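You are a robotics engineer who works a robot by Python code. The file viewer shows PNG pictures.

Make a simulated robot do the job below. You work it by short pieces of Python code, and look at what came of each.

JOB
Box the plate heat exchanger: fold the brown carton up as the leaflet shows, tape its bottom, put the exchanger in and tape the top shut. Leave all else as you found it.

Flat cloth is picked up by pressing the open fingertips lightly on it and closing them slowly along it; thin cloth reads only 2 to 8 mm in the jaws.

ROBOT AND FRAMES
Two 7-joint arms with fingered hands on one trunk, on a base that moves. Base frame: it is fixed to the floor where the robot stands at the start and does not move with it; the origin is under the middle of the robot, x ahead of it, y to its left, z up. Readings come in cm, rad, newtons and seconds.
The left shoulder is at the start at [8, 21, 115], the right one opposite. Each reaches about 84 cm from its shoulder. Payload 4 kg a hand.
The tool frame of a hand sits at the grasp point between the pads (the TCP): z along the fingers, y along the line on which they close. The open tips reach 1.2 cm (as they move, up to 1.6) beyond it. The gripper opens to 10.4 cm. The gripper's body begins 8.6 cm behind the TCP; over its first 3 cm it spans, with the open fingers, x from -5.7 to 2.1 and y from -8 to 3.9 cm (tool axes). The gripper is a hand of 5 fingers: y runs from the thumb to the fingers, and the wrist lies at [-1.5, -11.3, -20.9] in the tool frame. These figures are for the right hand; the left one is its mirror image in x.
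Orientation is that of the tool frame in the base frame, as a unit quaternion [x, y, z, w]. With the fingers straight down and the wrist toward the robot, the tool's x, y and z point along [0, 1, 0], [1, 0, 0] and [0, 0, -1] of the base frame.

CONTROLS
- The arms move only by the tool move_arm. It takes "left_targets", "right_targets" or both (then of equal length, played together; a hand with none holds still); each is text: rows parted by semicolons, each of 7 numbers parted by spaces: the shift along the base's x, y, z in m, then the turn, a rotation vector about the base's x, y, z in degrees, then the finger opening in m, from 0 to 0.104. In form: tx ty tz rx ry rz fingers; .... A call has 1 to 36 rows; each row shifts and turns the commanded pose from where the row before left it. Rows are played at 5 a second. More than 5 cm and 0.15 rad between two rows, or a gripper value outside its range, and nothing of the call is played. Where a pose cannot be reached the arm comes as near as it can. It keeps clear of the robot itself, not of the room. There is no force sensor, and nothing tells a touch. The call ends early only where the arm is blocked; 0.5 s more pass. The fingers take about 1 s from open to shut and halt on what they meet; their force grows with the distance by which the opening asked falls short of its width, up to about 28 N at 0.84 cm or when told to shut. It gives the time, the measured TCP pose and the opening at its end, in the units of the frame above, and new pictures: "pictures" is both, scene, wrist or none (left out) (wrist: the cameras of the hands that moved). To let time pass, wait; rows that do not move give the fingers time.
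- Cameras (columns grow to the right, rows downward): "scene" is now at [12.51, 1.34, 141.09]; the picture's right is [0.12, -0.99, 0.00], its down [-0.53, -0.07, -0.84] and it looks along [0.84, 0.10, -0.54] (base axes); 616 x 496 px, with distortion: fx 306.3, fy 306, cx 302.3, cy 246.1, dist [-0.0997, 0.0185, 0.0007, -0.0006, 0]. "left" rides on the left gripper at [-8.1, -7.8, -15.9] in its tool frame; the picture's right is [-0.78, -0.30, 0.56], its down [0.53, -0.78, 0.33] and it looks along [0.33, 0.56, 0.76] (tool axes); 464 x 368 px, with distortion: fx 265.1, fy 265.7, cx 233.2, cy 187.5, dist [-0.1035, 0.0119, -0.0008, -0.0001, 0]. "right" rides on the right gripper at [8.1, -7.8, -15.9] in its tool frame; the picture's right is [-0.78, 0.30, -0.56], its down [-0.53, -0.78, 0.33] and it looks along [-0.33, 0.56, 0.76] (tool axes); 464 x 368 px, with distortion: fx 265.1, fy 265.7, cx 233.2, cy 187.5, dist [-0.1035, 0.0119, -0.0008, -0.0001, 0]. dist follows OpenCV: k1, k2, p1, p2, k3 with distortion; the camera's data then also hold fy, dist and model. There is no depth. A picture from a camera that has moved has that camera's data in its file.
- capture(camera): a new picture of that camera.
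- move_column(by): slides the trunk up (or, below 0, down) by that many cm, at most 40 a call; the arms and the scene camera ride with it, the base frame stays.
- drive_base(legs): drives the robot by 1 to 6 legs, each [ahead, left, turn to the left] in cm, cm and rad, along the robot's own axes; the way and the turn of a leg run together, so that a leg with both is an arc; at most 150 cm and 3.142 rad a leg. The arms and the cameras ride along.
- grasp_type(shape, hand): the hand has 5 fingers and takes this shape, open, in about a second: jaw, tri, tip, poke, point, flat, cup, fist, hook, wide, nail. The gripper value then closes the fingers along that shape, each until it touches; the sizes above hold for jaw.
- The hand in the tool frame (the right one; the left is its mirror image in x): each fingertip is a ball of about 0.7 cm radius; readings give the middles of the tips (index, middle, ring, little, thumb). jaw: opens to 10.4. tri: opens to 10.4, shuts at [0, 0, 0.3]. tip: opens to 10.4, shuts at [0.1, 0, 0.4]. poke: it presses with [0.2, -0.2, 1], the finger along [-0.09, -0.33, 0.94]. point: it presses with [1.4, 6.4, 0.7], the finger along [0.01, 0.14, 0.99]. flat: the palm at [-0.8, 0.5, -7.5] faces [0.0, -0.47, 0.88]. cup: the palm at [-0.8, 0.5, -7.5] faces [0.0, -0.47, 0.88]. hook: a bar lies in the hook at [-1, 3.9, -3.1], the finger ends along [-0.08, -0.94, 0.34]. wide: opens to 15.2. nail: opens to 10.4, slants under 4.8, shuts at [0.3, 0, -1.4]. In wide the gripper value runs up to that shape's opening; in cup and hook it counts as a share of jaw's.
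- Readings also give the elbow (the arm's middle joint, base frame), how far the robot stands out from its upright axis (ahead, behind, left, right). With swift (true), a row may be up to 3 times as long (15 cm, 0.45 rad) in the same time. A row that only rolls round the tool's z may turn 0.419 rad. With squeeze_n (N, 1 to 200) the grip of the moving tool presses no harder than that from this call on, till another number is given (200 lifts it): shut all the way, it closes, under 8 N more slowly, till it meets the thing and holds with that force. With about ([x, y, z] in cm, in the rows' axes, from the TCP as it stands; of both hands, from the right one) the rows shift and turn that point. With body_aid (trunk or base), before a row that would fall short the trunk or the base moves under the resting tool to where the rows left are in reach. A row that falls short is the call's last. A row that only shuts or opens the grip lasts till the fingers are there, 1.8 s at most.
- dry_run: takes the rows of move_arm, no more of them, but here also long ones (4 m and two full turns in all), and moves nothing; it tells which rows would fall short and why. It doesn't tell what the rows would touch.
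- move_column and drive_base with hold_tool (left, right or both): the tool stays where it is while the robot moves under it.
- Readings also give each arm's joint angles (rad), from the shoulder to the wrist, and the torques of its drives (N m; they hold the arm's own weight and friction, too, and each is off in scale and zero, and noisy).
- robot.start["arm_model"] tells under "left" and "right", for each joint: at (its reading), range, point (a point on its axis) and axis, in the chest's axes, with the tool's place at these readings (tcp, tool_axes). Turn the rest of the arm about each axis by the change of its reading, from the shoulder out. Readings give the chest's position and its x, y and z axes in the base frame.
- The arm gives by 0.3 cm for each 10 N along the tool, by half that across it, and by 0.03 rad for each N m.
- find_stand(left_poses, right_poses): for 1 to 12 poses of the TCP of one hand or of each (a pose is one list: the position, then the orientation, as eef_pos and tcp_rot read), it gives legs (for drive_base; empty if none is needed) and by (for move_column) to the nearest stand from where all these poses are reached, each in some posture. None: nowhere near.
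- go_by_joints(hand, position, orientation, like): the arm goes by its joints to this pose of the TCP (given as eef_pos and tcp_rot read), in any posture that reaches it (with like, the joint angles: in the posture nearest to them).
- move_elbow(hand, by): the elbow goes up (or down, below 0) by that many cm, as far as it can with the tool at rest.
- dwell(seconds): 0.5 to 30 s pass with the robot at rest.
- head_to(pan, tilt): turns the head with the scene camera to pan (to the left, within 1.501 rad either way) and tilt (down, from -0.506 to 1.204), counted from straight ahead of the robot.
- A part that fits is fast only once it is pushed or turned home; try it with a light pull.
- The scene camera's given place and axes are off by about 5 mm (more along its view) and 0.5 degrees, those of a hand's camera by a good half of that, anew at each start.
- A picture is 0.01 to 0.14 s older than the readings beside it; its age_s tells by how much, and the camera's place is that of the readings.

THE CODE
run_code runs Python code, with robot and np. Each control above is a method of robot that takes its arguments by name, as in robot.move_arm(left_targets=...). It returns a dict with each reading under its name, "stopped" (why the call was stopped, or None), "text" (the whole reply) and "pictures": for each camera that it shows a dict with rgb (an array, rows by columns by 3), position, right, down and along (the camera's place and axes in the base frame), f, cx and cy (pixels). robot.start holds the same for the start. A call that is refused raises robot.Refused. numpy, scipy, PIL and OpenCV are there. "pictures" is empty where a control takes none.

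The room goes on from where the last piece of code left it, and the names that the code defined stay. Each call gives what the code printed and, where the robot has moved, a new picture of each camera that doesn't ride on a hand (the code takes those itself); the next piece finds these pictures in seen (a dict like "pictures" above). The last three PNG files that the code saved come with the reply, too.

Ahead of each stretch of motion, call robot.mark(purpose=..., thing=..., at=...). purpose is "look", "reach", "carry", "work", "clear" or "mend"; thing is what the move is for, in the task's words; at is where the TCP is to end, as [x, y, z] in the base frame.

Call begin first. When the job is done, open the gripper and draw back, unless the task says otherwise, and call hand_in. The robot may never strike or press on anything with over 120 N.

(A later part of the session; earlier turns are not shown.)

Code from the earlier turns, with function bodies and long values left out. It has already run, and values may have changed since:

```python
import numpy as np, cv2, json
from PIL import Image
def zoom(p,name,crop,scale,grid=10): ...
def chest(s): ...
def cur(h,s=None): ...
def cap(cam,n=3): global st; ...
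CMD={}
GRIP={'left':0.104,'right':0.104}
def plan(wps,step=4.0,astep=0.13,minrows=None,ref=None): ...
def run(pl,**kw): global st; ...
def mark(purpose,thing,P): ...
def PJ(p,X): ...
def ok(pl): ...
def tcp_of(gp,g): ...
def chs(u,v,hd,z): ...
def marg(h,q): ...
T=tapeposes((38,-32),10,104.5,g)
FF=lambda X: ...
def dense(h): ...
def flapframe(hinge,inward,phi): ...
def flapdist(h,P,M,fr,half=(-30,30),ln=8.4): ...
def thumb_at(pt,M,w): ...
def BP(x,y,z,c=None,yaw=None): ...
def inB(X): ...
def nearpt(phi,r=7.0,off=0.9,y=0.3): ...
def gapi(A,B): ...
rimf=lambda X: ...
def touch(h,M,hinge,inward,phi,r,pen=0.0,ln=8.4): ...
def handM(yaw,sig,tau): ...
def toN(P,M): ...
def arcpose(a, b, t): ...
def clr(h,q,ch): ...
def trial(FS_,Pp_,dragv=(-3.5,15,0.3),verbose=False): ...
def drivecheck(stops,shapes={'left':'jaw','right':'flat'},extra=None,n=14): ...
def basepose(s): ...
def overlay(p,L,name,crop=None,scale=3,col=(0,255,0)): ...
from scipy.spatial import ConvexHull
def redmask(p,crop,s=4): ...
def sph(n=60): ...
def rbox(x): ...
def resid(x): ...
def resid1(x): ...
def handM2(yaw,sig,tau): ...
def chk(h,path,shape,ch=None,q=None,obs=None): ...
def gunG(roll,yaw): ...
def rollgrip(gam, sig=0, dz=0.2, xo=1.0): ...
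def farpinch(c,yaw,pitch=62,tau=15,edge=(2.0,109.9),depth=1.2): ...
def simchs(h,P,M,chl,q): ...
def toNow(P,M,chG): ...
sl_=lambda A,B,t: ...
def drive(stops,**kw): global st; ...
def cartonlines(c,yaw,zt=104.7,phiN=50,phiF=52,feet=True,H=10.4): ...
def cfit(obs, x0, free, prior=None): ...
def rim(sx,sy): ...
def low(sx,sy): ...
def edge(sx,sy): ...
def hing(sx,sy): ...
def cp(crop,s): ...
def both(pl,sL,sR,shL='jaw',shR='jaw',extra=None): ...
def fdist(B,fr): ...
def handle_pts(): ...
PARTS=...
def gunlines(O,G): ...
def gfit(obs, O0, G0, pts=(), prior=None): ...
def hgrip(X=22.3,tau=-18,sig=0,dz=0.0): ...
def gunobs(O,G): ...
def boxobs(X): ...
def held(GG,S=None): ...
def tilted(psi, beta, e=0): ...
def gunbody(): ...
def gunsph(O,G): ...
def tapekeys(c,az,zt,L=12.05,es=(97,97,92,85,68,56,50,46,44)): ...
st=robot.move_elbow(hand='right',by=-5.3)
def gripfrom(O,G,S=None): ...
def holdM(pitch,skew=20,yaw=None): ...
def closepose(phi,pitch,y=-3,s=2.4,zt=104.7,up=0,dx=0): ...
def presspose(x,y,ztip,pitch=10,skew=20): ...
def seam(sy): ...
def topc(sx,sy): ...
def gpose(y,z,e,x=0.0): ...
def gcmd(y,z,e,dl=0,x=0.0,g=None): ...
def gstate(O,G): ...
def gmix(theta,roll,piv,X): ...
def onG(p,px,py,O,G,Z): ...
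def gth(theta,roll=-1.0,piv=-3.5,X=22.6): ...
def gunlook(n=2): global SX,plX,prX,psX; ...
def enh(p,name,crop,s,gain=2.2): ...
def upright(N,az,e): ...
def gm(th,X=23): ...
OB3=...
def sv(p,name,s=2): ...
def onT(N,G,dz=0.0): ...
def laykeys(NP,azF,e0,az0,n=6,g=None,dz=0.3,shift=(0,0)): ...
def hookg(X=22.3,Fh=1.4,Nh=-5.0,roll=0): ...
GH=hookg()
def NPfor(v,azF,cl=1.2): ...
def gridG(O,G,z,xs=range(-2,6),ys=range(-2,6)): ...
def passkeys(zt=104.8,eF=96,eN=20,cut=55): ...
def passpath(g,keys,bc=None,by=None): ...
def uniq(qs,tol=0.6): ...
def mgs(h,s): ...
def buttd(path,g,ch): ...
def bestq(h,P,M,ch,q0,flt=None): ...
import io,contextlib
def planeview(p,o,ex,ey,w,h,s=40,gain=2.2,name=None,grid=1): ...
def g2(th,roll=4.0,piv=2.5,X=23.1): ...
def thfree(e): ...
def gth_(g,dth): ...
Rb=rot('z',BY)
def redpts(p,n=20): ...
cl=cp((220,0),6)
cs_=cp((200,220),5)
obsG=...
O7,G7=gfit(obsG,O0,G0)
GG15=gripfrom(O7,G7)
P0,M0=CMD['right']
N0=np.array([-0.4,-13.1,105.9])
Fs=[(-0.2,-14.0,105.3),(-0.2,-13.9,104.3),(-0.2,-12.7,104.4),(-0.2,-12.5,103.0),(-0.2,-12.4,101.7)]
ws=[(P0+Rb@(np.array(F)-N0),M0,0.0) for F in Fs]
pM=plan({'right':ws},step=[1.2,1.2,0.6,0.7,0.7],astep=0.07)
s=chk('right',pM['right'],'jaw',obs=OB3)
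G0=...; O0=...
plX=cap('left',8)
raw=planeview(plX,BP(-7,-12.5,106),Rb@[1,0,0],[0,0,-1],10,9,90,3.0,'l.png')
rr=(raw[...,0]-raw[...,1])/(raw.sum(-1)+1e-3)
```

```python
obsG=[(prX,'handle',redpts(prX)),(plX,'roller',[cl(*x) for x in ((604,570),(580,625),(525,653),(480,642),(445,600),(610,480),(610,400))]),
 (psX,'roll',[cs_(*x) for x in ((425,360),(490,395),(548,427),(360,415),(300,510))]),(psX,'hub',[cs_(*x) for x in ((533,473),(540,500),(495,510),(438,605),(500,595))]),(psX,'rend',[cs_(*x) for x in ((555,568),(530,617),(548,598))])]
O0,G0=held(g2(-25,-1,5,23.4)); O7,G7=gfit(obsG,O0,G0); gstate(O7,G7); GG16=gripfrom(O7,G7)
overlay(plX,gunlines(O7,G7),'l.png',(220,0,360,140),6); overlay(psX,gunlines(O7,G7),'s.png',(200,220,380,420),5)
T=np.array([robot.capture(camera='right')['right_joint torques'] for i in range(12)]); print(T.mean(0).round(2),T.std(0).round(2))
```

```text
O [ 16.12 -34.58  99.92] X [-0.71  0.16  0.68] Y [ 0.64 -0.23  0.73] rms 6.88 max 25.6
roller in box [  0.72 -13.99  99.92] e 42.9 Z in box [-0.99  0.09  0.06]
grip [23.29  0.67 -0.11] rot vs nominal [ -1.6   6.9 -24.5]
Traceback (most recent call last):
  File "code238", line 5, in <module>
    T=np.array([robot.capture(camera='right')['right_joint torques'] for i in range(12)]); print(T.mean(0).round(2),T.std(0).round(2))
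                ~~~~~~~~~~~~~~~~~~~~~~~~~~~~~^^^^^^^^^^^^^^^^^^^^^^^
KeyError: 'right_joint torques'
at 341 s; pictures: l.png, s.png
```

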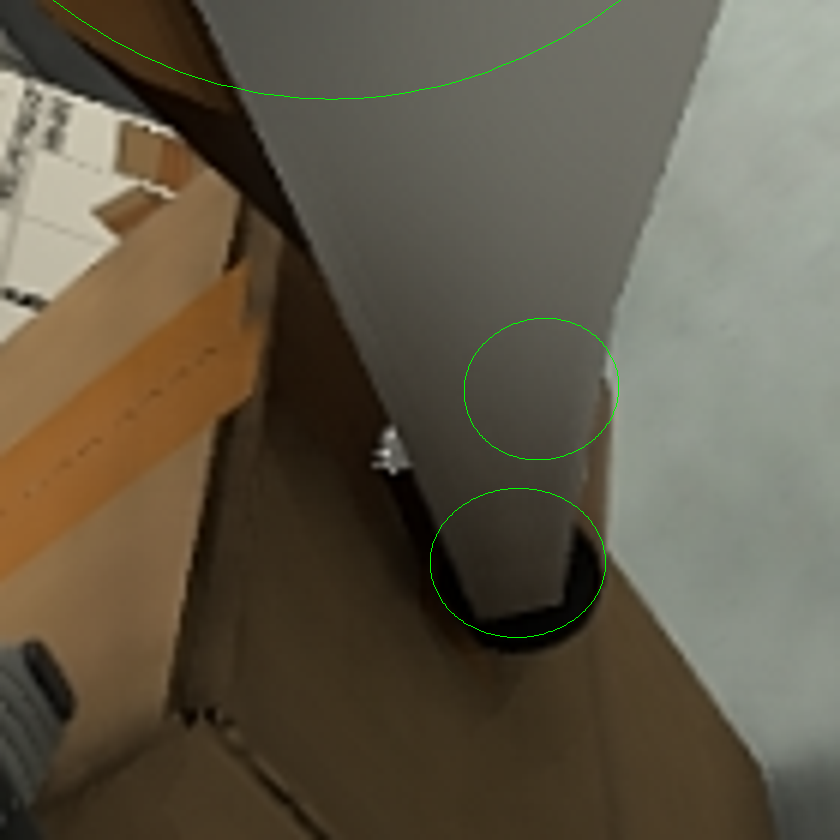

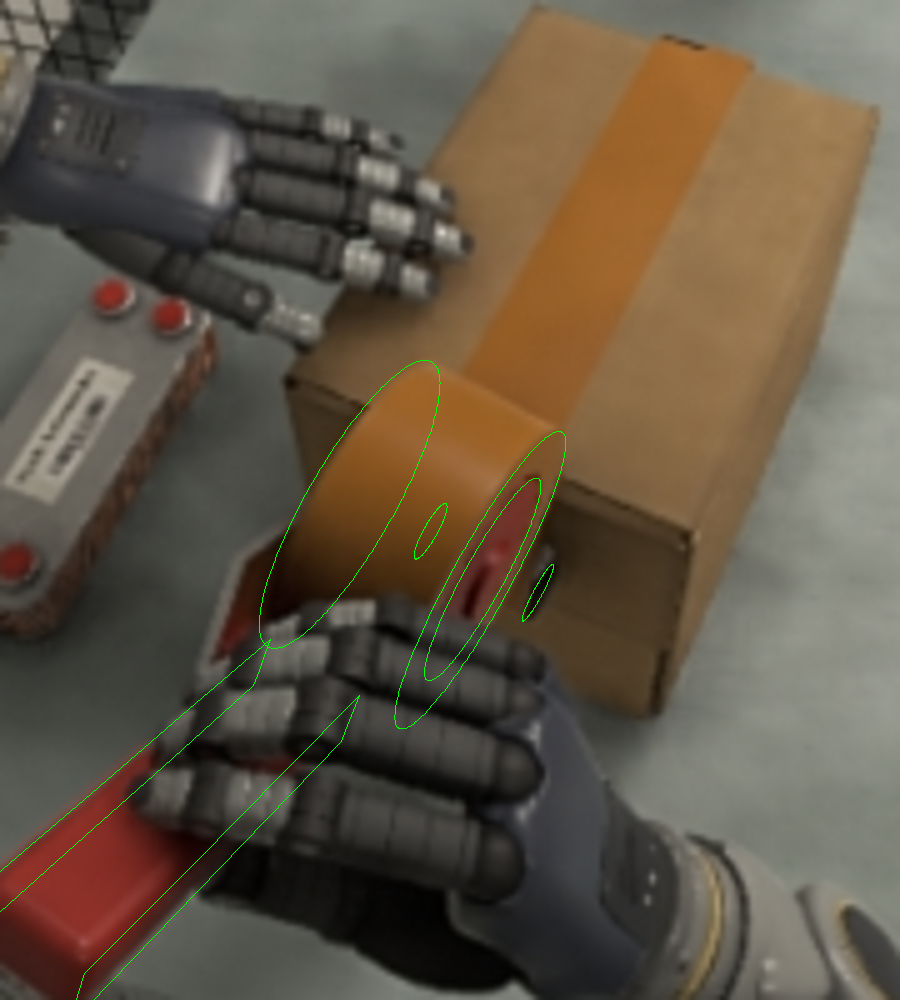

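```python
ks=[(100.0,48,-29),(100.2,52,-32),(103.2,53,-32.5),(100.6,52,-32.5)]
ws=[gcmd(-14.0,z,e,0,-0.4,g2(t,-3.5,6,23.3)) for z,e,t in ks]
pM=plan({'right':ws},step=[1.2,1.2,0.8,0.8],astep=0.07)
s=chk('right',pM['right'],'jaw',obs=OB3); print(mgs('right',s),len(s))
if ok(pM):
    mark('work','tape the near end wall',ws[-1][0]); run(pM); gunlook(4)
    O0,G0=held(g2(-32.5,-3.5,6,23.3)); gstate(O0,G0)
    raw=planeview(plX,BP(-7,-12.5,106),Rb@[1,0,0],[0,0,-1],10,9,90,3.0,'l.png'); overlay(psX,gunlines(O0,G0),'s.png',(200,220,380,420),5); overlay(prX,gunlines(O0,G0),'r.png',None,2)
```

```text
right {'armbox': 8.2, 'handbox': 7.2, 'armleaf': 29.1, 'handleaf': 28.7, 'armtable': 11.6, 'handtable': 11.2, 'lowz': 97.19, 'e': np.float64(0.02), 'marg': 0.55} qend [ 0.42 -0.49 -0.54  1.85  2.2  -1.38 -1.77] elb [-21. -63. 107.]
[1.45 0.61 2.01 0.63 0.66 0.55 1.11] 13
dry [13] every row is in reach
right fingertips at the last pose, as now bent (base frame): [[63.2, 8.0, 121.2], [64.5, 8.8, 120.3], [66.0, 9.3, 119.9], [67.9, 9.3, 119.4], [62.6, 8.2, 117.9]]
right tcp [  2.5  -30.96 119.4 ] err [-0.26  0.15 -0.02] rot [0.02 0.71 0.1 ] w 1.28 elbow [-21.51 -62.88 107.47] q [0.417, -0.508, -0.536, 1.855, 2.197, -1.382, -1.766]
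[[0.54, 1.73, 0.42], [-0.96, 0.86, 0.17], [-2.64, 0.93, -0.23], [-4.31, 0.92, -1.32], [0.7, -1.66, 0.35]] [0.15, -0.2, -0.35, 8.38, 1.06, -0.48, -0.38]
roller in box [ -0.49 -14.51 100.41] e 52.7 Z in box [-1. -0. -0.]
at 344 s; pictures: scene, l.png, s.png, r.png
```

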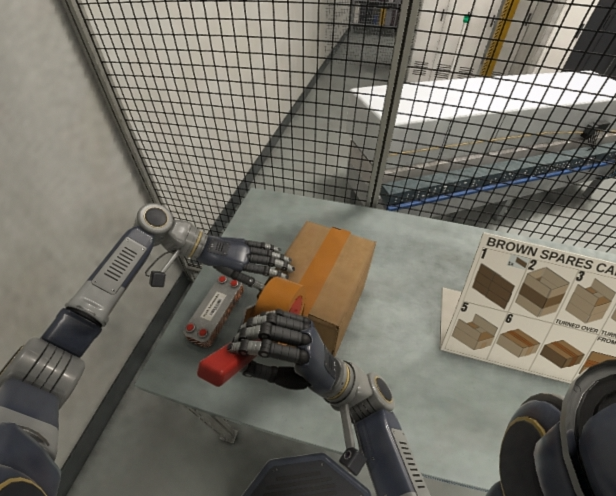

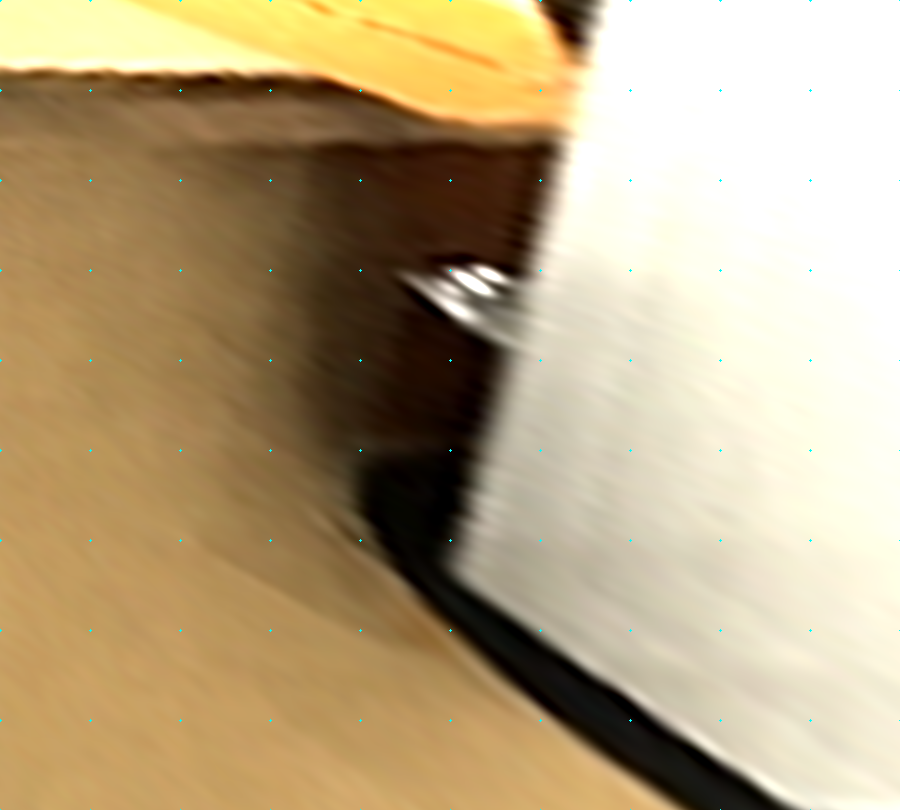

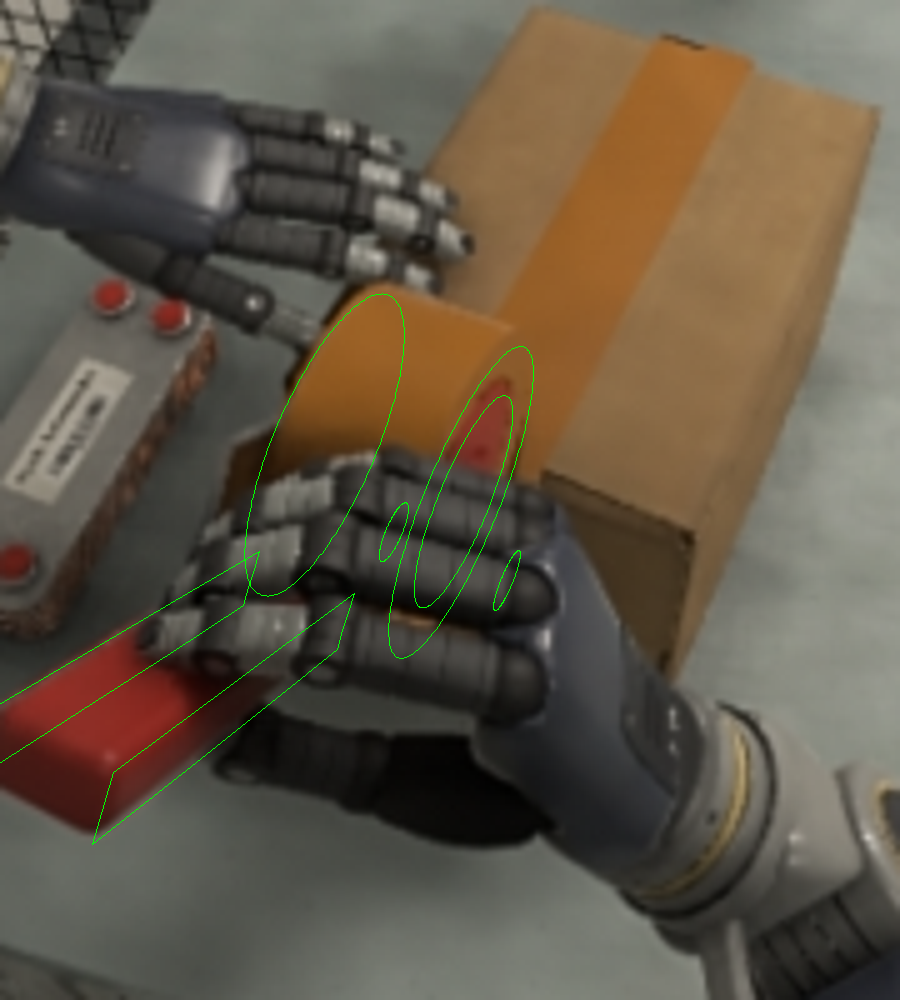

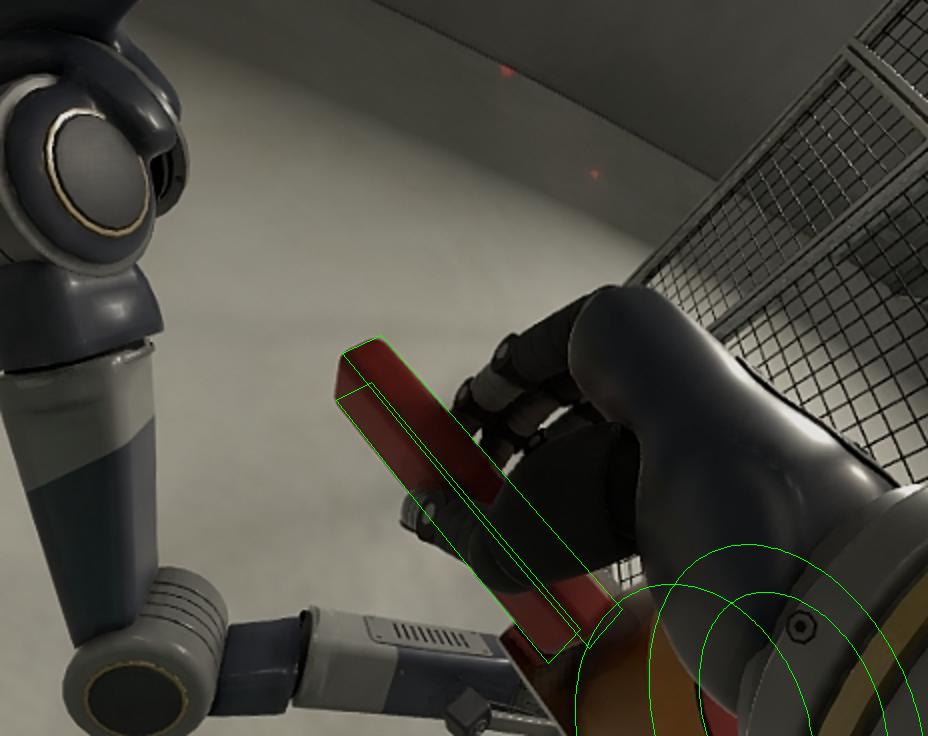

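```python
chN=chest(st); ch=chs(-30,-42,10,chN[0][2]); Pr,Mr=cur('right'); Pn=ch[0]+ch[1]@chN[1].T@(Pr-chN[0])
mark('clear','tape gun off the carton',Pn)
drive([(-30,-42,10)],hold_tool='left'); gunlook(5)
raw=planeview(plX,BP(-10,-12.5,107),Rb@[1,0,0],[0,0,-1],18,12,50,2.4,'l.png'); sv(psX,'s.png',2); sv(prX,'r.png',2)
```

```text
legs [[-8.26, 6.28, -0.2]] stopped None chest [-30.2  -42.06 132.64] hd 10.21
left tcp [ 24.83 -21.18 100.24] err [0. 0. 0.] rot [0. 0. 0.] w 0.02 elbow [ -7.94  -2.57 116.47] q [0.518, 1.033, -1.056, 0.84, 1.789, -1.365, -1.557]
right tcp [ -4.84 -32.18 119.49] err [0. 0. 0.] rot [0. 0. 0.] w 1.29 elbow [-34.81 -58.63 107.42] q [0.417, -0.501, -0.536, 1.859, 2.194, -1.386, -1.768]
[[0.76, 1.55, 0.47], [-0.98, 1.2, 0.25], [-2.64, 0.93, -0.23], [-4.31, 0.92, -1.32], [0.14, -1.78, 0.3]] [-0.49, -1.43, -1.23, 8.09, 1.11, -0.8, -0.16]
at 347 s; pictures: scene, l.png, s.png, r.png
```

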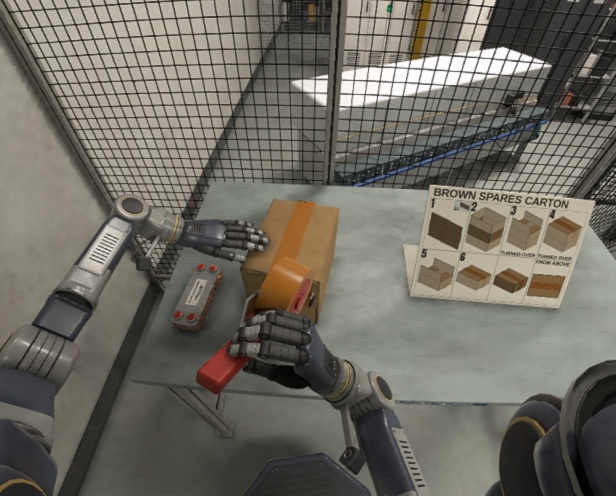

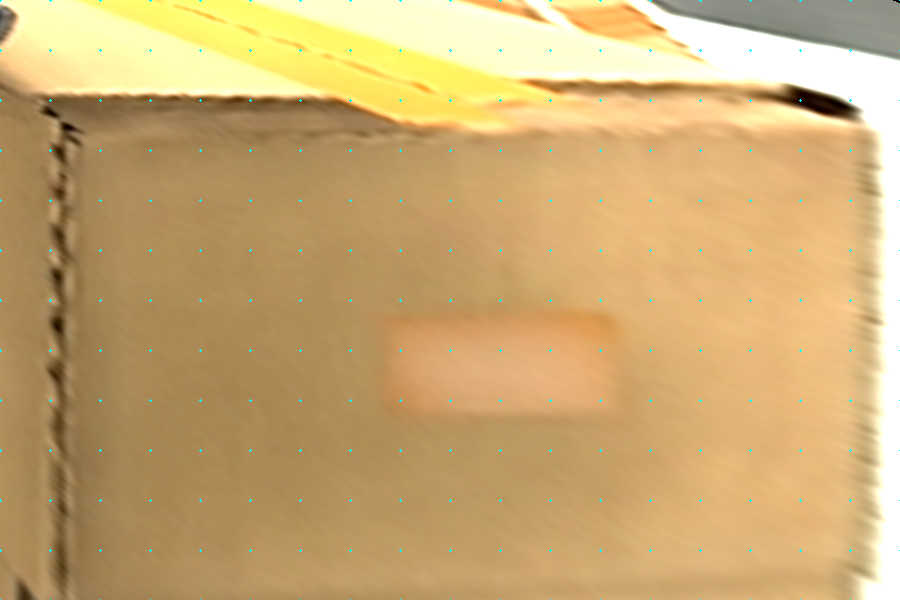

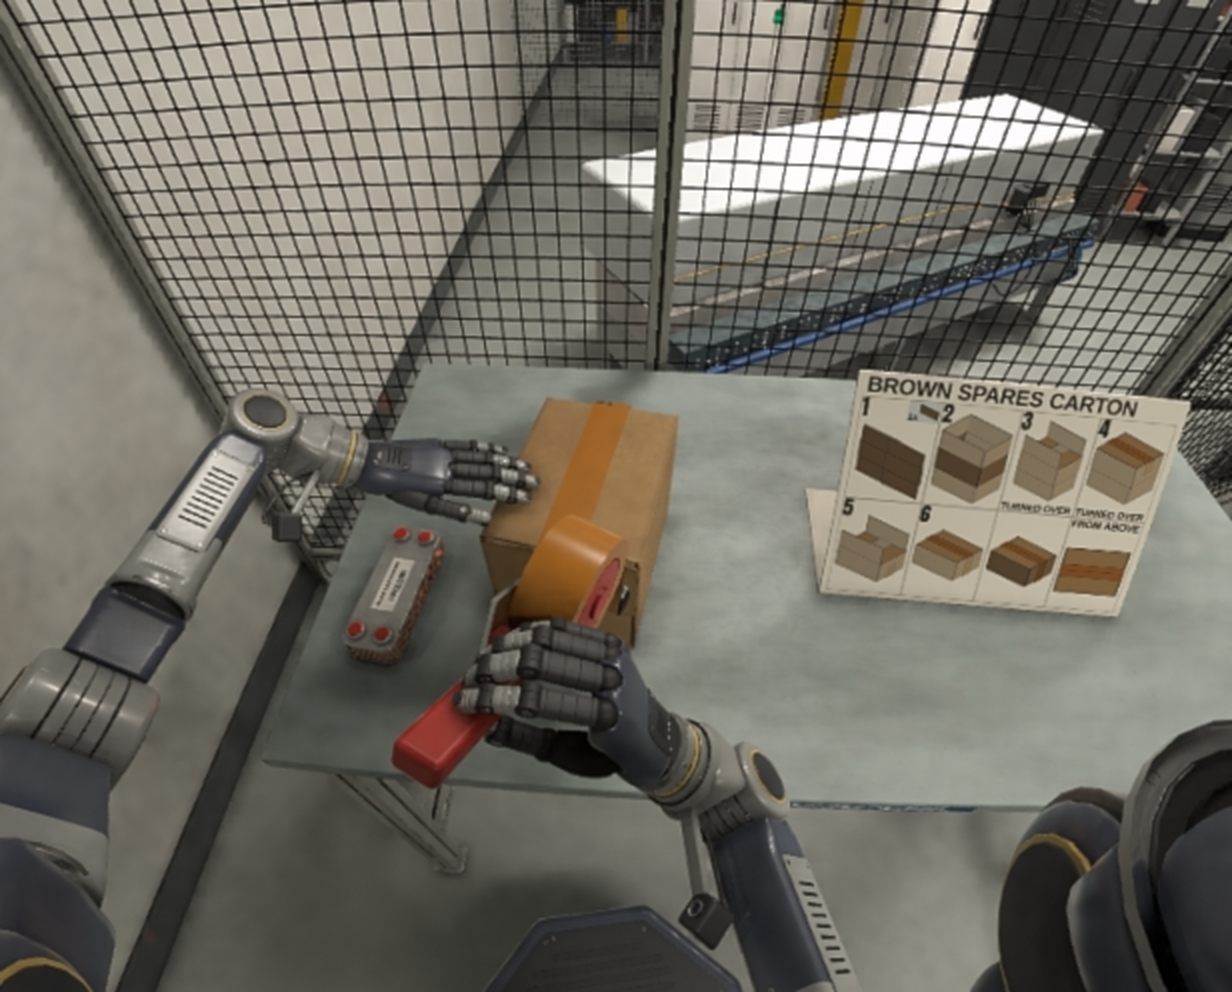

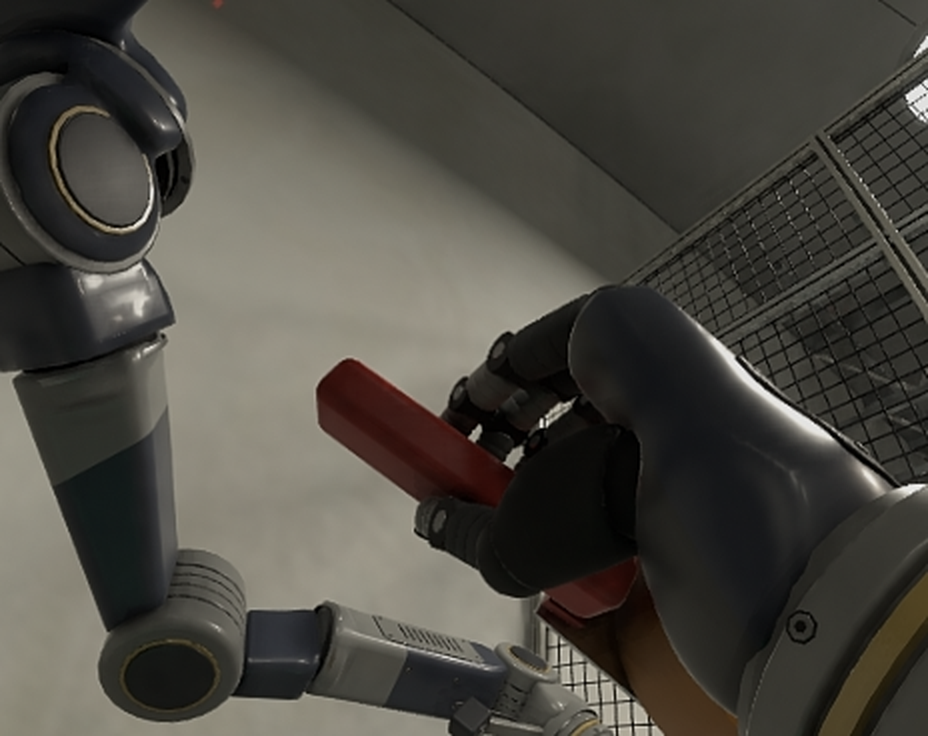

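```python
zoom(psX,'s.png',(180,240,340,410),6,0)
cs_=cp((0,0),2)
obsG=[(prX,'handle',redpts(prX)),(psX,'roll',[cs_(*x) for x in ((575,515),(600,526),(620,537),(545,535),(520,580),(626,560))]),(psX,'hub',[cs_(*x) for x in ((617,562),(620,580),(598,578),(583,612),(605,612))])]
O0,G0=held(g2(-15,2,4,23.4)); O7,G7=gfit(obsG,O0,G0); gstate(O7,G7); GG17=gripfrom(O7,G7)
overlay(psX,gunlines(O7,G7),'s.png',(180,240,340,410),6); overlay(prX,gunlines(O7,G7),'r.png',(140,140,340,340),4)
ch=chest(st); qR=np.array(st['right_joint angles'])
for v,azF in ((-68,148),(-72,148),(-72,152),(-76,145)):
    NPx,Gx=NPfor(v,azF); az0=azF-5
    ks=laykeys(NPx,azF,42,az0,g=GG17)
    mid=(O7+ks[0][0])/2; mid[2]=98
    ws=[tcp_of(k,GG17) for k in [(mid,upright(np.zeros(3),152,40)[1]),(ks[0][0]+[0,1,3.0],ks[0][1])]+ks]
    pM=plan({'right':[(w[0],w[1],0.0) for w in ws]},step=3.5,astep=0.12); s=chk('right',pM['right'],'jaw',obs=OB3)
    print('   ',v,azF,NPx.round(1),mgs('right',s).round(2),'butt %.1f'%buttd(pM['right'],GG17,ch),len(s))
```

```text
O [ 12.23 -39.09 105.83] X [-0.74  0.34  0.59] Y [ 0.48 -0.34  0.8 ] rms 1.53 max 4.7
roller in box [  5.86 -16.98 105.83] e 36.8 Z in box [-0.95  0.3   0.09]
grip [22.91  0.33 -0.75] rot vs nominal [  3.4   8.7 -16. ]
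right {'armbox': 20.0, 'handbox': 16.3, 'armleaf': 27.1, 'handleaf': 26.6, 'armtable': 2.5, 'handtable': 2.0, 'lowz': 84.29, 'e': np.float64(0.02), 'marg': 0.0} qend [-1.01 -0.5   1.02  1.81  1.18 -1.68 -1.02] elb [-26. -75. 107.]
    -68 148 [ 13.  -68.   88.8] [0.86 0.63 1.55 0.71 0.37 0.   1.31] butt 21.1 28
right {'armbox': 20.3, 'handbox': 17.5, 'armleaf': 26.6, 'handleaf': 26.1, 'armtable': 2.5, 'handtable': 2.0, 'lowz': 84.29, 'e': np.float64(0.02), 'marg': 0.0} qend [-1.3  -0.92  1.    1.77  1.57 -1.33 -1.04] elb [-23. -86. 115.]
    -72 148 [ 13.  -72.   88.8] [0.56 0.23 1.49 0.71 0.17 0.   1.32] butt 22.1 29
right {'armbox': 20.1, 'handbox': 17.1, 'armleaf': 24.9, 'handleaf': 24.4, 'armtable': 1.2, 'handtable': 0.7, 'lowz': 84.29, 'e': np.float64(0.03), 'marg': 0.0} qend [-1.51 -1.15  0.9   1.74  1.82 -1.13 -1.15] elb [-17. -89. 121.]
    -72 152 [ 14.  -72.   88.8] [0.35 0.01 1.44 0.71 0.   0.   1.22] butt 22.4 29
right {'armbox': 20.2, 'handbox': 18.0, 'armleaf': 27.0, 'handleaf': 26.5, 'armtable': 3.7, 'handtable': 2.7, 'lowz': 84.29, 'e': np.float64(0.09), 'marg': 0.0} qend [-1.38 -1.15  0.89  1.74  1.82 -1.13 -1.15] elb [-21. -89. 121.]
    -76 145 [ 12.3 -76.   88.8] [0.48 0.01 1.46 0.7  0.   0.   1.22] butt 21.7 30
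at 347 s; pictures: s.png, r.png
```

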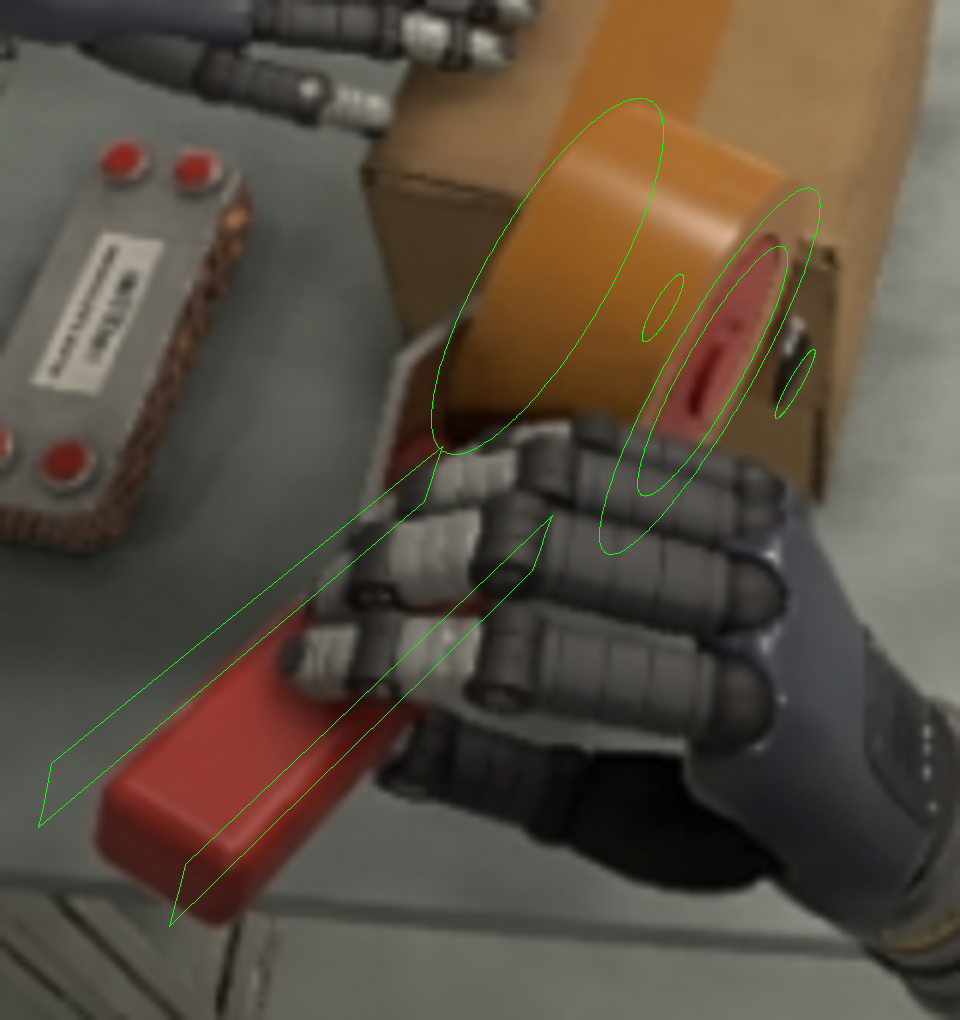

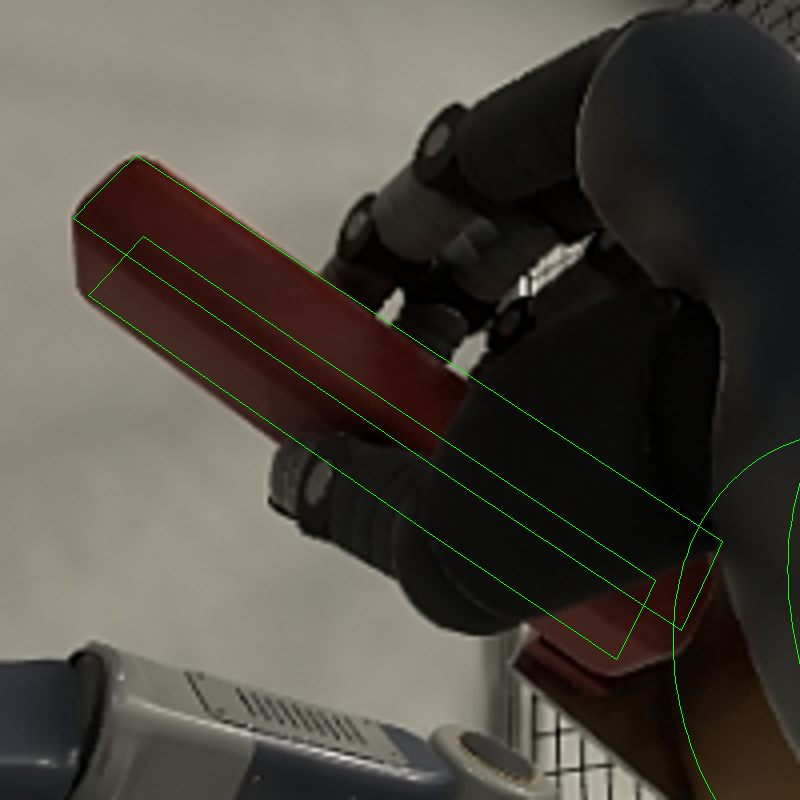

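```python
c6=cp((180,240),6)
obsG=[(prX,'handle',redpts(prX)),(psX,'handle',[c6(*x) for x in ((100,795),(98,850),(160,892),(225,925),(300,840),(380,760),(200,690),(290,605))]),(psX,'roll',[c6(*x) for x in ((620,97),(700,133),(790,178),(530,200),(470,320))]),(psX,'hub',[c6(*x) for x in ((770,233),(784,270),(720,280),(672,410),(735,380))])]
O7,G7=gfit(obsG,O7,G7); gstate(O7,G7); GG17=gripfrom(O7,G7)
def layplan(v,azF,pivF,e0=42,daz=-5,n=6):
    NPx,Gx=NPfor(v,azF); ks=laykeys(NPx,azF,e0,azF+daz,n=n)
    mid=(O7+ks[0][0])/2; mid[2]=99
    gs=[g2(-17+11*t,1,5+(pivF-5)*t,23.35) for t in np.linspace(0,1,n+1)]
    ws=[tcp_of((mid,upright(np.zeros(3),152,40)[1]),gs[0]),tcp_of((ks[0][0]+[0,1,3.0],ks[0][1]),gs[0])]+[tcp_of(k,g) for k,g in zip(ks,gs)]
    return NPx,Gx,ws
for v,azF,pf in ((-68,148,0),(-68,148,-8),(-70,145,-4),(-72,145,-8),(-68,152,-8)):
    NPx,Gx,ws=layplan(v,azF,pf)
    pM=plan({'right':[(w[0],w[1],0.0) for w in ws]},step=3.5,astep=0.12); s=chk('right',pM['right'],'jaw',obs=OB3)
    with contextlib.redirect_stdout(io.StringIO()): b=bestq('right',*tcp_of((NPx,Gx),GH),ch,[0.2,-0.6,0.1,2.1,-2.6,1.5,-1.5])
    print('   ',v,azF,pf,NPx.round(1),mgs('right',s).round(2),'butt %.1f'%buttd(pM['right'],GG17,ch),len(s),'hook',round(marg('right',b[0]),2))
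```

```text
O [ 12.9  -38.67 105.81] X [-0.77  0.3   0.57] Y [ 0.47 -0.34  0.81] rms 1.64 max 5.6
roller in box [  5.33 -16.41 105.81] e 35.2 Z in box [-0.96  0.27  0.12]
grip [23.31  0.52 -0.27] rot vs nominal [  3.7   5.9 -15. ]
right {'armbox': 20.1, 'handbox': 16.4, 'armleaf': 28.9, 'handleaf': 28.2, 'armtable': 3.7, 'handtable': 2.9, 'lowz': 85.01, 'e': np.float64(0.0), 'marg': 0.0} qend [-0.42 -0.49  0.63  1.97  0.97 -1.6  -1.11] elb [-32. -69. 107.]
    -68 148 0 [ 13.  -68.   88.8] [1.35 0.62 1.84 0.6  0.45 0.   1.3 ] butt 21.1 29 hook 0.31
right {'armbox': 20.1, 'handbox': 16.6, 'armleaf': 28.9, 'handleaf': 28.2, 'armtable': 3.7, 'handtable': 3.2, 'lowz': 85.01, 'e': np.float64(0.0), 'marg': 0.0} qend [-0.36 -0.57  0.51  2.06  0.89 -1.46 -1.14] elb [-35. -70. 108.]
    -68 148 -8 [ 13.  -68.   88.8] [1.35 0.58 1.87 0.5  0.45 0.   1.3 ] butt 21.3 29 hook 0.31
right {'armbox': 20.3, 'handbox': 17.4, 'armleaf': 29.9, 'handleaf': 29.0, 'armtable': 4.7, 'handtable': 3.2, 'lowz': 85.01, 'e': np.float64(0.0), 'marg': 0.0} qend [-0.38 -0.57  0.6   2.02  0.96 -1.5  -1.12] elb [-34. -70. 108.]
    -70 145 -4 [ 12.3 -70.   88.8] [1.35 0.59 1.83 0.54 0.43 0.   1.31] butt 21.6 29 hook 0.31
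right {'armbox': 20.4, 'handbox': 18.0, 'armleaf': 29.7, 'handleaf': 28.7, 'armtable': 4.7, 'handtable': 3.4, 'lowz': 85.01, 'e': np.float64(0.01), 'marg': 0.0} qend [-0.54 -0.7   0.68  2.05  1.04 -1.35 -1.11] elb [-35. -74. 111.]
    -72 145 -8 [ 12.3 -72.   88.8] [1.33 0.45 1.67 0.52 0.36 0.   1.31] butt 22.1 29 hook 0.36
right {'armbox': 19.9, 'handbox': 16.7, 'armleaf': 27.2, 'handleaf': 26.7, 'armtable': 2.4, 'handtable': 1.9, 'lowz': 85.01, 'e': np.float64(0.01), 'marg': 0.0} qend [-0.66 -0.67  0.7   2.04  1.03 -1.38 -1.11] elb [-33. -75. 110.]
    -68 152 -8 [ 14.  -68.   88.8] [1.21 0.49 1.65 0.53 0.38 0.   1.3 ] butt 22.0 29 hook 0.37
at 347 s; pictures: none, as the robot has not moved
```

```python
NPx,Gx,ws=layplan(-69,148,-5,e0=42,daz=-14)
n=len(ws); ws=[(w[0]-np.array([0,0,0.6*max(0,1-(i-2)/6)*(i>=2)]),w[1],0.0) for i,w in enumerate(ws)]
ws[-1]=(ws[-1][0]+[0,0,0.15],ws[-1][1],0.0)
pM=plan({'right':ws},step=[4,3.5,1.5]+[3]*6,astep=0.12); s=chk('right',pM['right'],'jaw',obs=OB3); print(mgs('right',s).round(2),len(s),[round(float(x[0][5]),2) for x in s])
if ok(pM) and max(x[1] for x in s)<0.2:
    mark('mend','tape gun: lay it down to grip it more firmly',ws[-1][0]); run(pM); gunlook(3)
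    O0,G0=held(g2(-6,1,-5,23.35)); print(O0.round(1),G0.round(2))
    overlay(psX,gunlines(NPx,Gx),'s.png',(260,250,520,496),4); overlay(prX,gunlines(NPx,Gx),'r.png',None,2)
```

```text
right {'armbox': 20.7, 'handbox': 16.2, 'armleaf': 30.2, 'handleaf': 28.3, 'armtable': 4.3, 'handtable': 3.3, 'lowz': 84.41, 'e': np.float64(0.0), 'marg': 0.01} qend [ 0.15 -0.42  0.29  2.03  0.76 -1.74 -1.33] elb [-33. -61. 106.]
[1.31 0.61 2.17 0.54 0.52 0.01 1.32] 29 [-1.48, -1.57, -1.66, -1.73, -1.79, -1.84, -1.88, -1.9, -1.94, -1.97, -2.0, -1.99, -1.96, -1.93, -1.92, -1.9, -1.88, -1.87, -1.85, -1.84, -1.83, -1.82, -1.8, -1.79, -1.78, -1.77, -1.76, -1.75, -1.74]
dry [29] every row is in reach
right fingertips at the last pose, as now bent (base frame): [[63.2, -16.8, 88.8], [65.0, -17.1, 88.6], [66.8, -17.3, 88.6], [68.6, -17.2, 89.3], [64.1, -20.1, 88.9]]
right tcp [ -6.23 -55.96  89.1 ] err [ 0.15  0.04 -0.  ] rot [ 0.53 -0.21 -0.11] w 1.35 elbow [-33.45 -62.14 106.25] q [0.077, -0.436, 0.351, 2.023, 0.798, -1.719, -1.318]
[[0.65, 1.4, 0.38], [-1.07, 1.28, 0.24], [-2.73, 1.21, -0.09], [-4.22, 1.02, -1.3], [-0.31, -1.77, 0.36]] [-0.63, -1.59, 1.18, 5.52, 0.21, -0.12, 0.1]
[ 13.2 -69.   88.9] [[-0.85  0.53  0.  ]
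 [ 0.53  0.85  0.01]
 [ 0.    0.01 -1.  ]]
at 353 s; pictures: scene, s.png, r.png
```

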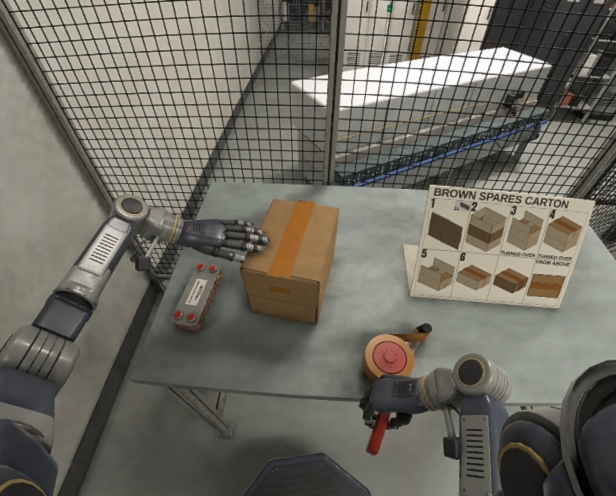

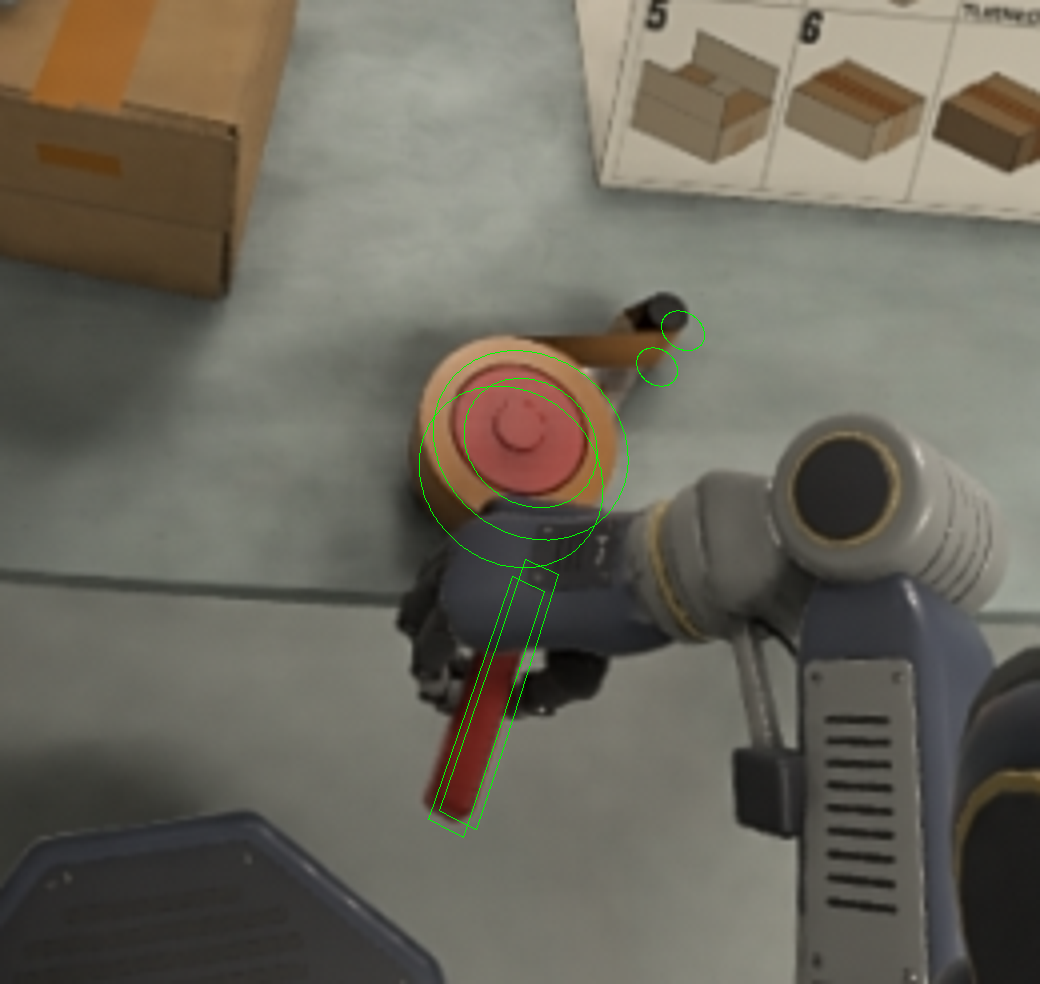

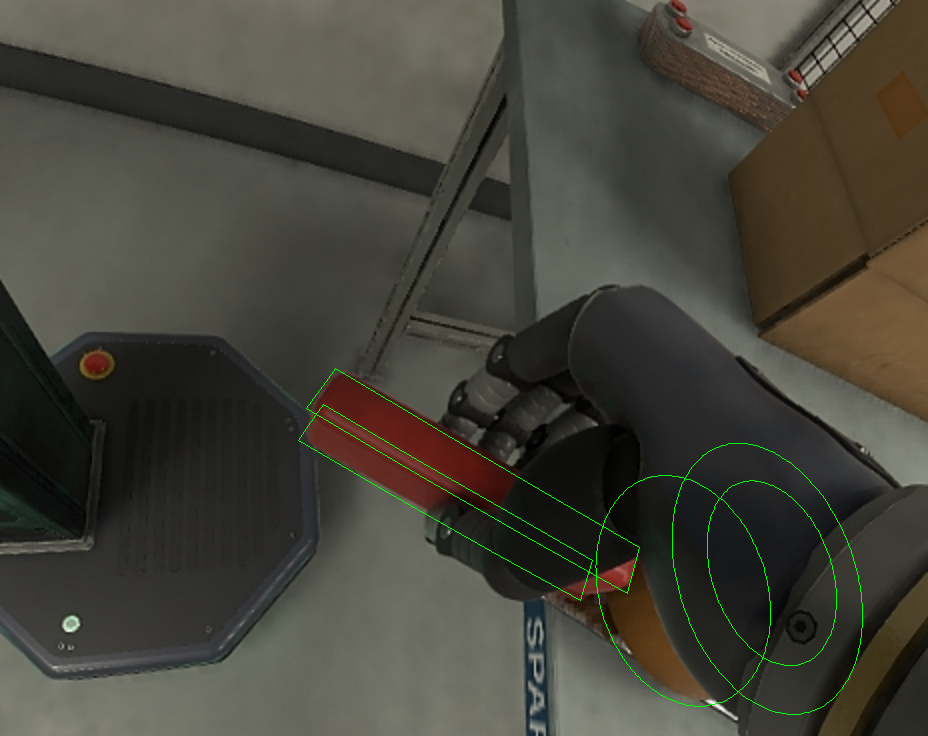

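```python
P0,M0=CMD['right']
ws=[(P0,M0,0.05),(P0+[0,0,4],M0,0.06),(P0+[0,-2,11],M0,0.08)]
pM=plan({'right':ws},step=4.0,minrows=[2,1,2]); s=chk('right',pM['right'],'jaw',obs=OB3)
if ok(pM):
    mark('clear','tape gun',ws[-1][0]); run(pM)
    st=robot.grasp_type(shape='hook',hand='right'); GRIP['right']=0.104; print(st['stopped'],st['right_width']); gunlook(3)
    overlay(psX,gunlines(NPx,Gx),'s.png',(260,250,520,496),4); overlay(prX,gunlines(NPx,Gx),'r.png',None,2)
```

```text
right {'armbox': 28.2, 'handbox': 18.8, 'armleaf': 34.0, 'handleaf': 30.2, 'armtable': 19.3, 'handtable': 2.9, 'lowz': 87.6, 'e': np.float64(0.01), 'marg': 0.0} qend [-0.49 -0.39  0.99  2.29  1.09 -1.99 -0.96] elb [-30. -68. 105.]
dry [5] every row is in reach
right fingertips at the last pose, as now bent (base frame): [[64.0, -18.8, 99.8], [65.8, -18.9, 99.5], [67.5, -18.9, 99.5], [69.3, -19.0, 100.3], [65.2, -22.0, 99.8]]
right tcp [ -6.22 -58.18  99.99] err [ 0.15 -0.19 -0.11] rot [ 0.09 -0.05 -0.17] w 7.88 elbow [-29.62 -67.47 105.69] q [-0.44, -0.384, 0.955, 2.286, 1.072, -2.005, -0.984]
None 3.99
[[0.82, 3.36, -1.6], [-1.05, 3.9, -0.85], [-2.82, 3.44, -1.3], [-4.82, 2.35, -2.85], [5.04, 4.85, -4.09]] [-0.42, -1.3, 1.49, 4.81, 0.68, 0.2, 0.07]
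at 358 s; pictures: scene, s.png, r.png
```

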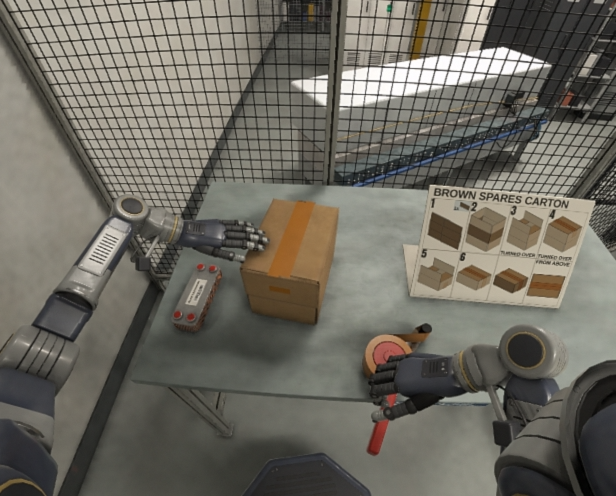

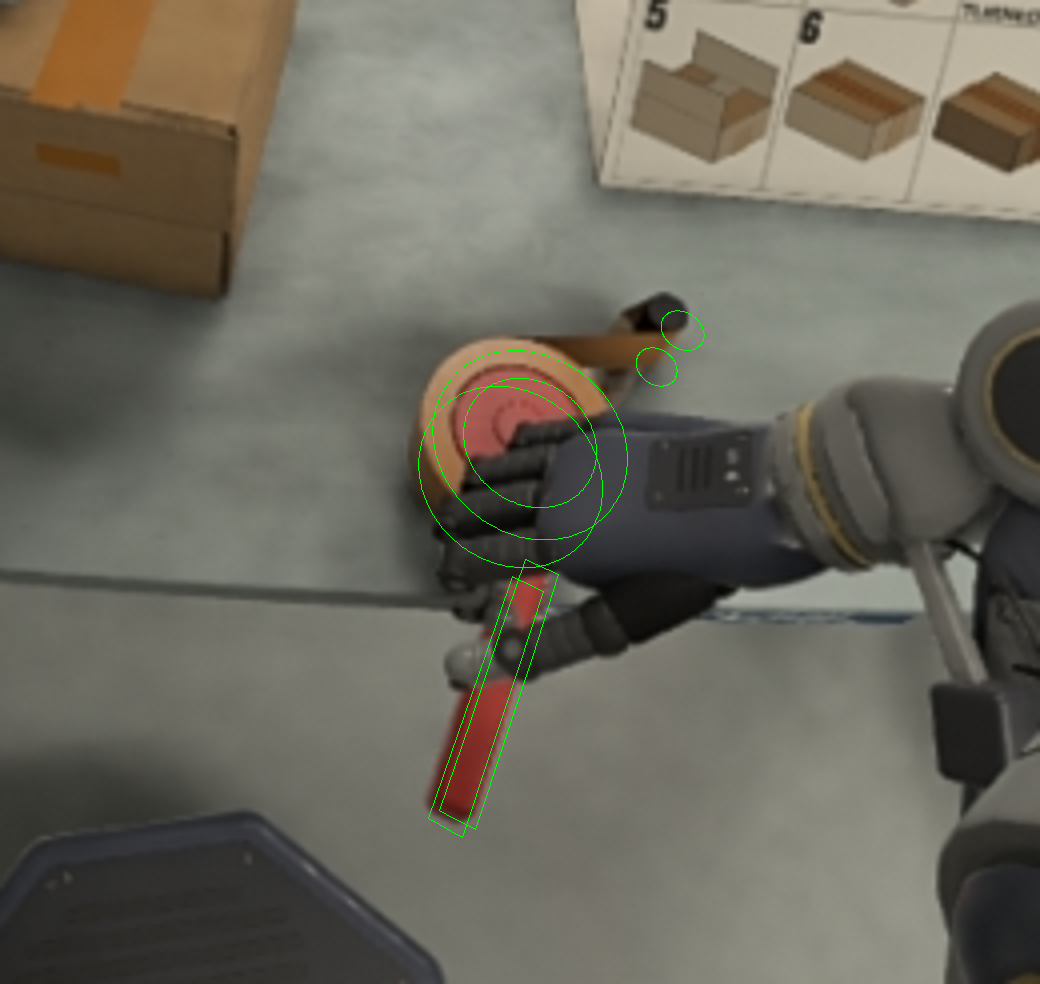

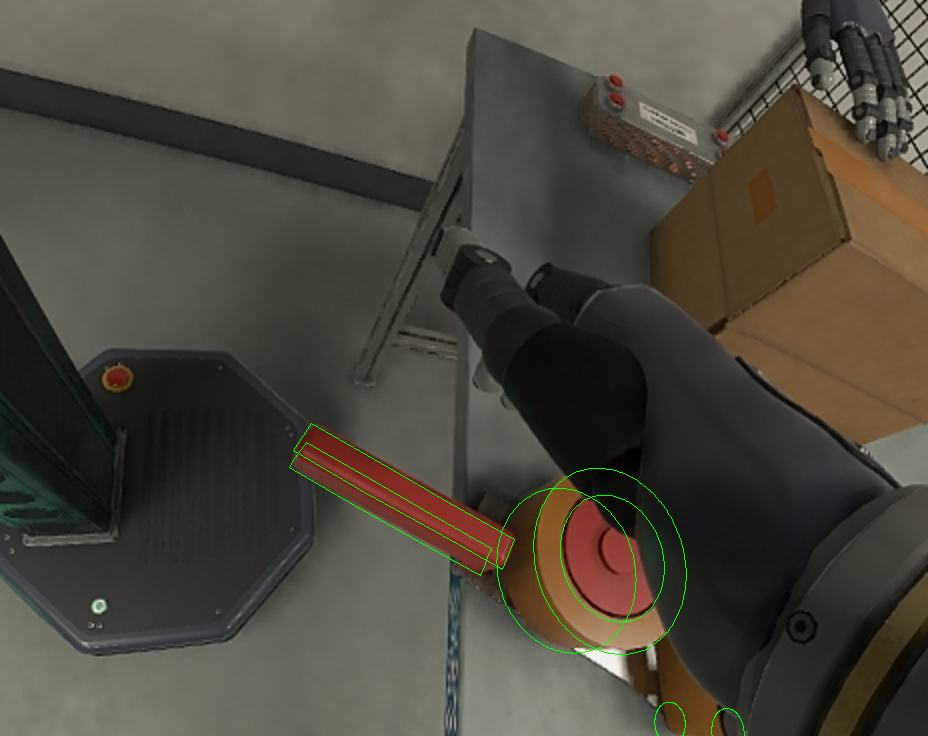

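```python
c7=cp((260,250),4); c8=cp((0,0),2)
zoom(prX,'r.png',(130,190,390,368),4,0)
c9=cp((130,190),4)
obsG=[(prX,'handle',[c8(*x) for x in ((312,427),(297,447),(298,466),(400,473),(390,521),(470,565),(505,532))]),(psX,'handle',[c7(*x) for x in ((426,803),(450,820),(470,812),(462,695),(492,748))]),
 (psX,'face',[c7(*x) for x in ((510,338),(455,355),(423,405),(440,475),(575,365),(600,400))]),(psX,'hub',[c7(*x) for x in ((505,365),(452,415),(555,380),(470,465))]),(prX,'hub',[c8(*x) for x in ((563,530),(585,497),(580,595),(620,618),(650,605))]),(psX,'roller',[c7(*x) for x in ((662,293),(686,315),(645,300))])]
O8,G8=gfit(obsG,NPx,Gx)
azG=np.degrees(np.arctan2(G8[1,0],G8[0,0])); print(azG,G8[:,2])
overlay(psX,gunlines(O8,G8),'s.png',(340,300,460,470),6)
L=gunlines(O8,G8)+[[O8+G8@[x,-3,2.6],O8+G8@[x,6,2.6]] for x in (14,16,18,20)]+[[O8+G8@[12,y,2.6],O8+G8@[20,y,2.6]] for y in (-2,0,2,4)]
p2=dict(prX); p2['rgb']=np.clip(prX['rgb']*1.7,0,255).astype(np.uint8); overlay(p2,L,'l.png',(200,225,310,335),9)
```

```text
O [ 13.75 -68.4   88.73] X [-0.86  0.51 -0.02] Y [0.51 0.86 0.03] rms 1.29 max 2.8
149.24906438623958 [ 0.04  0.02 -1.  ]
at 358 s; pictures: r.png, s.png, l.png
```

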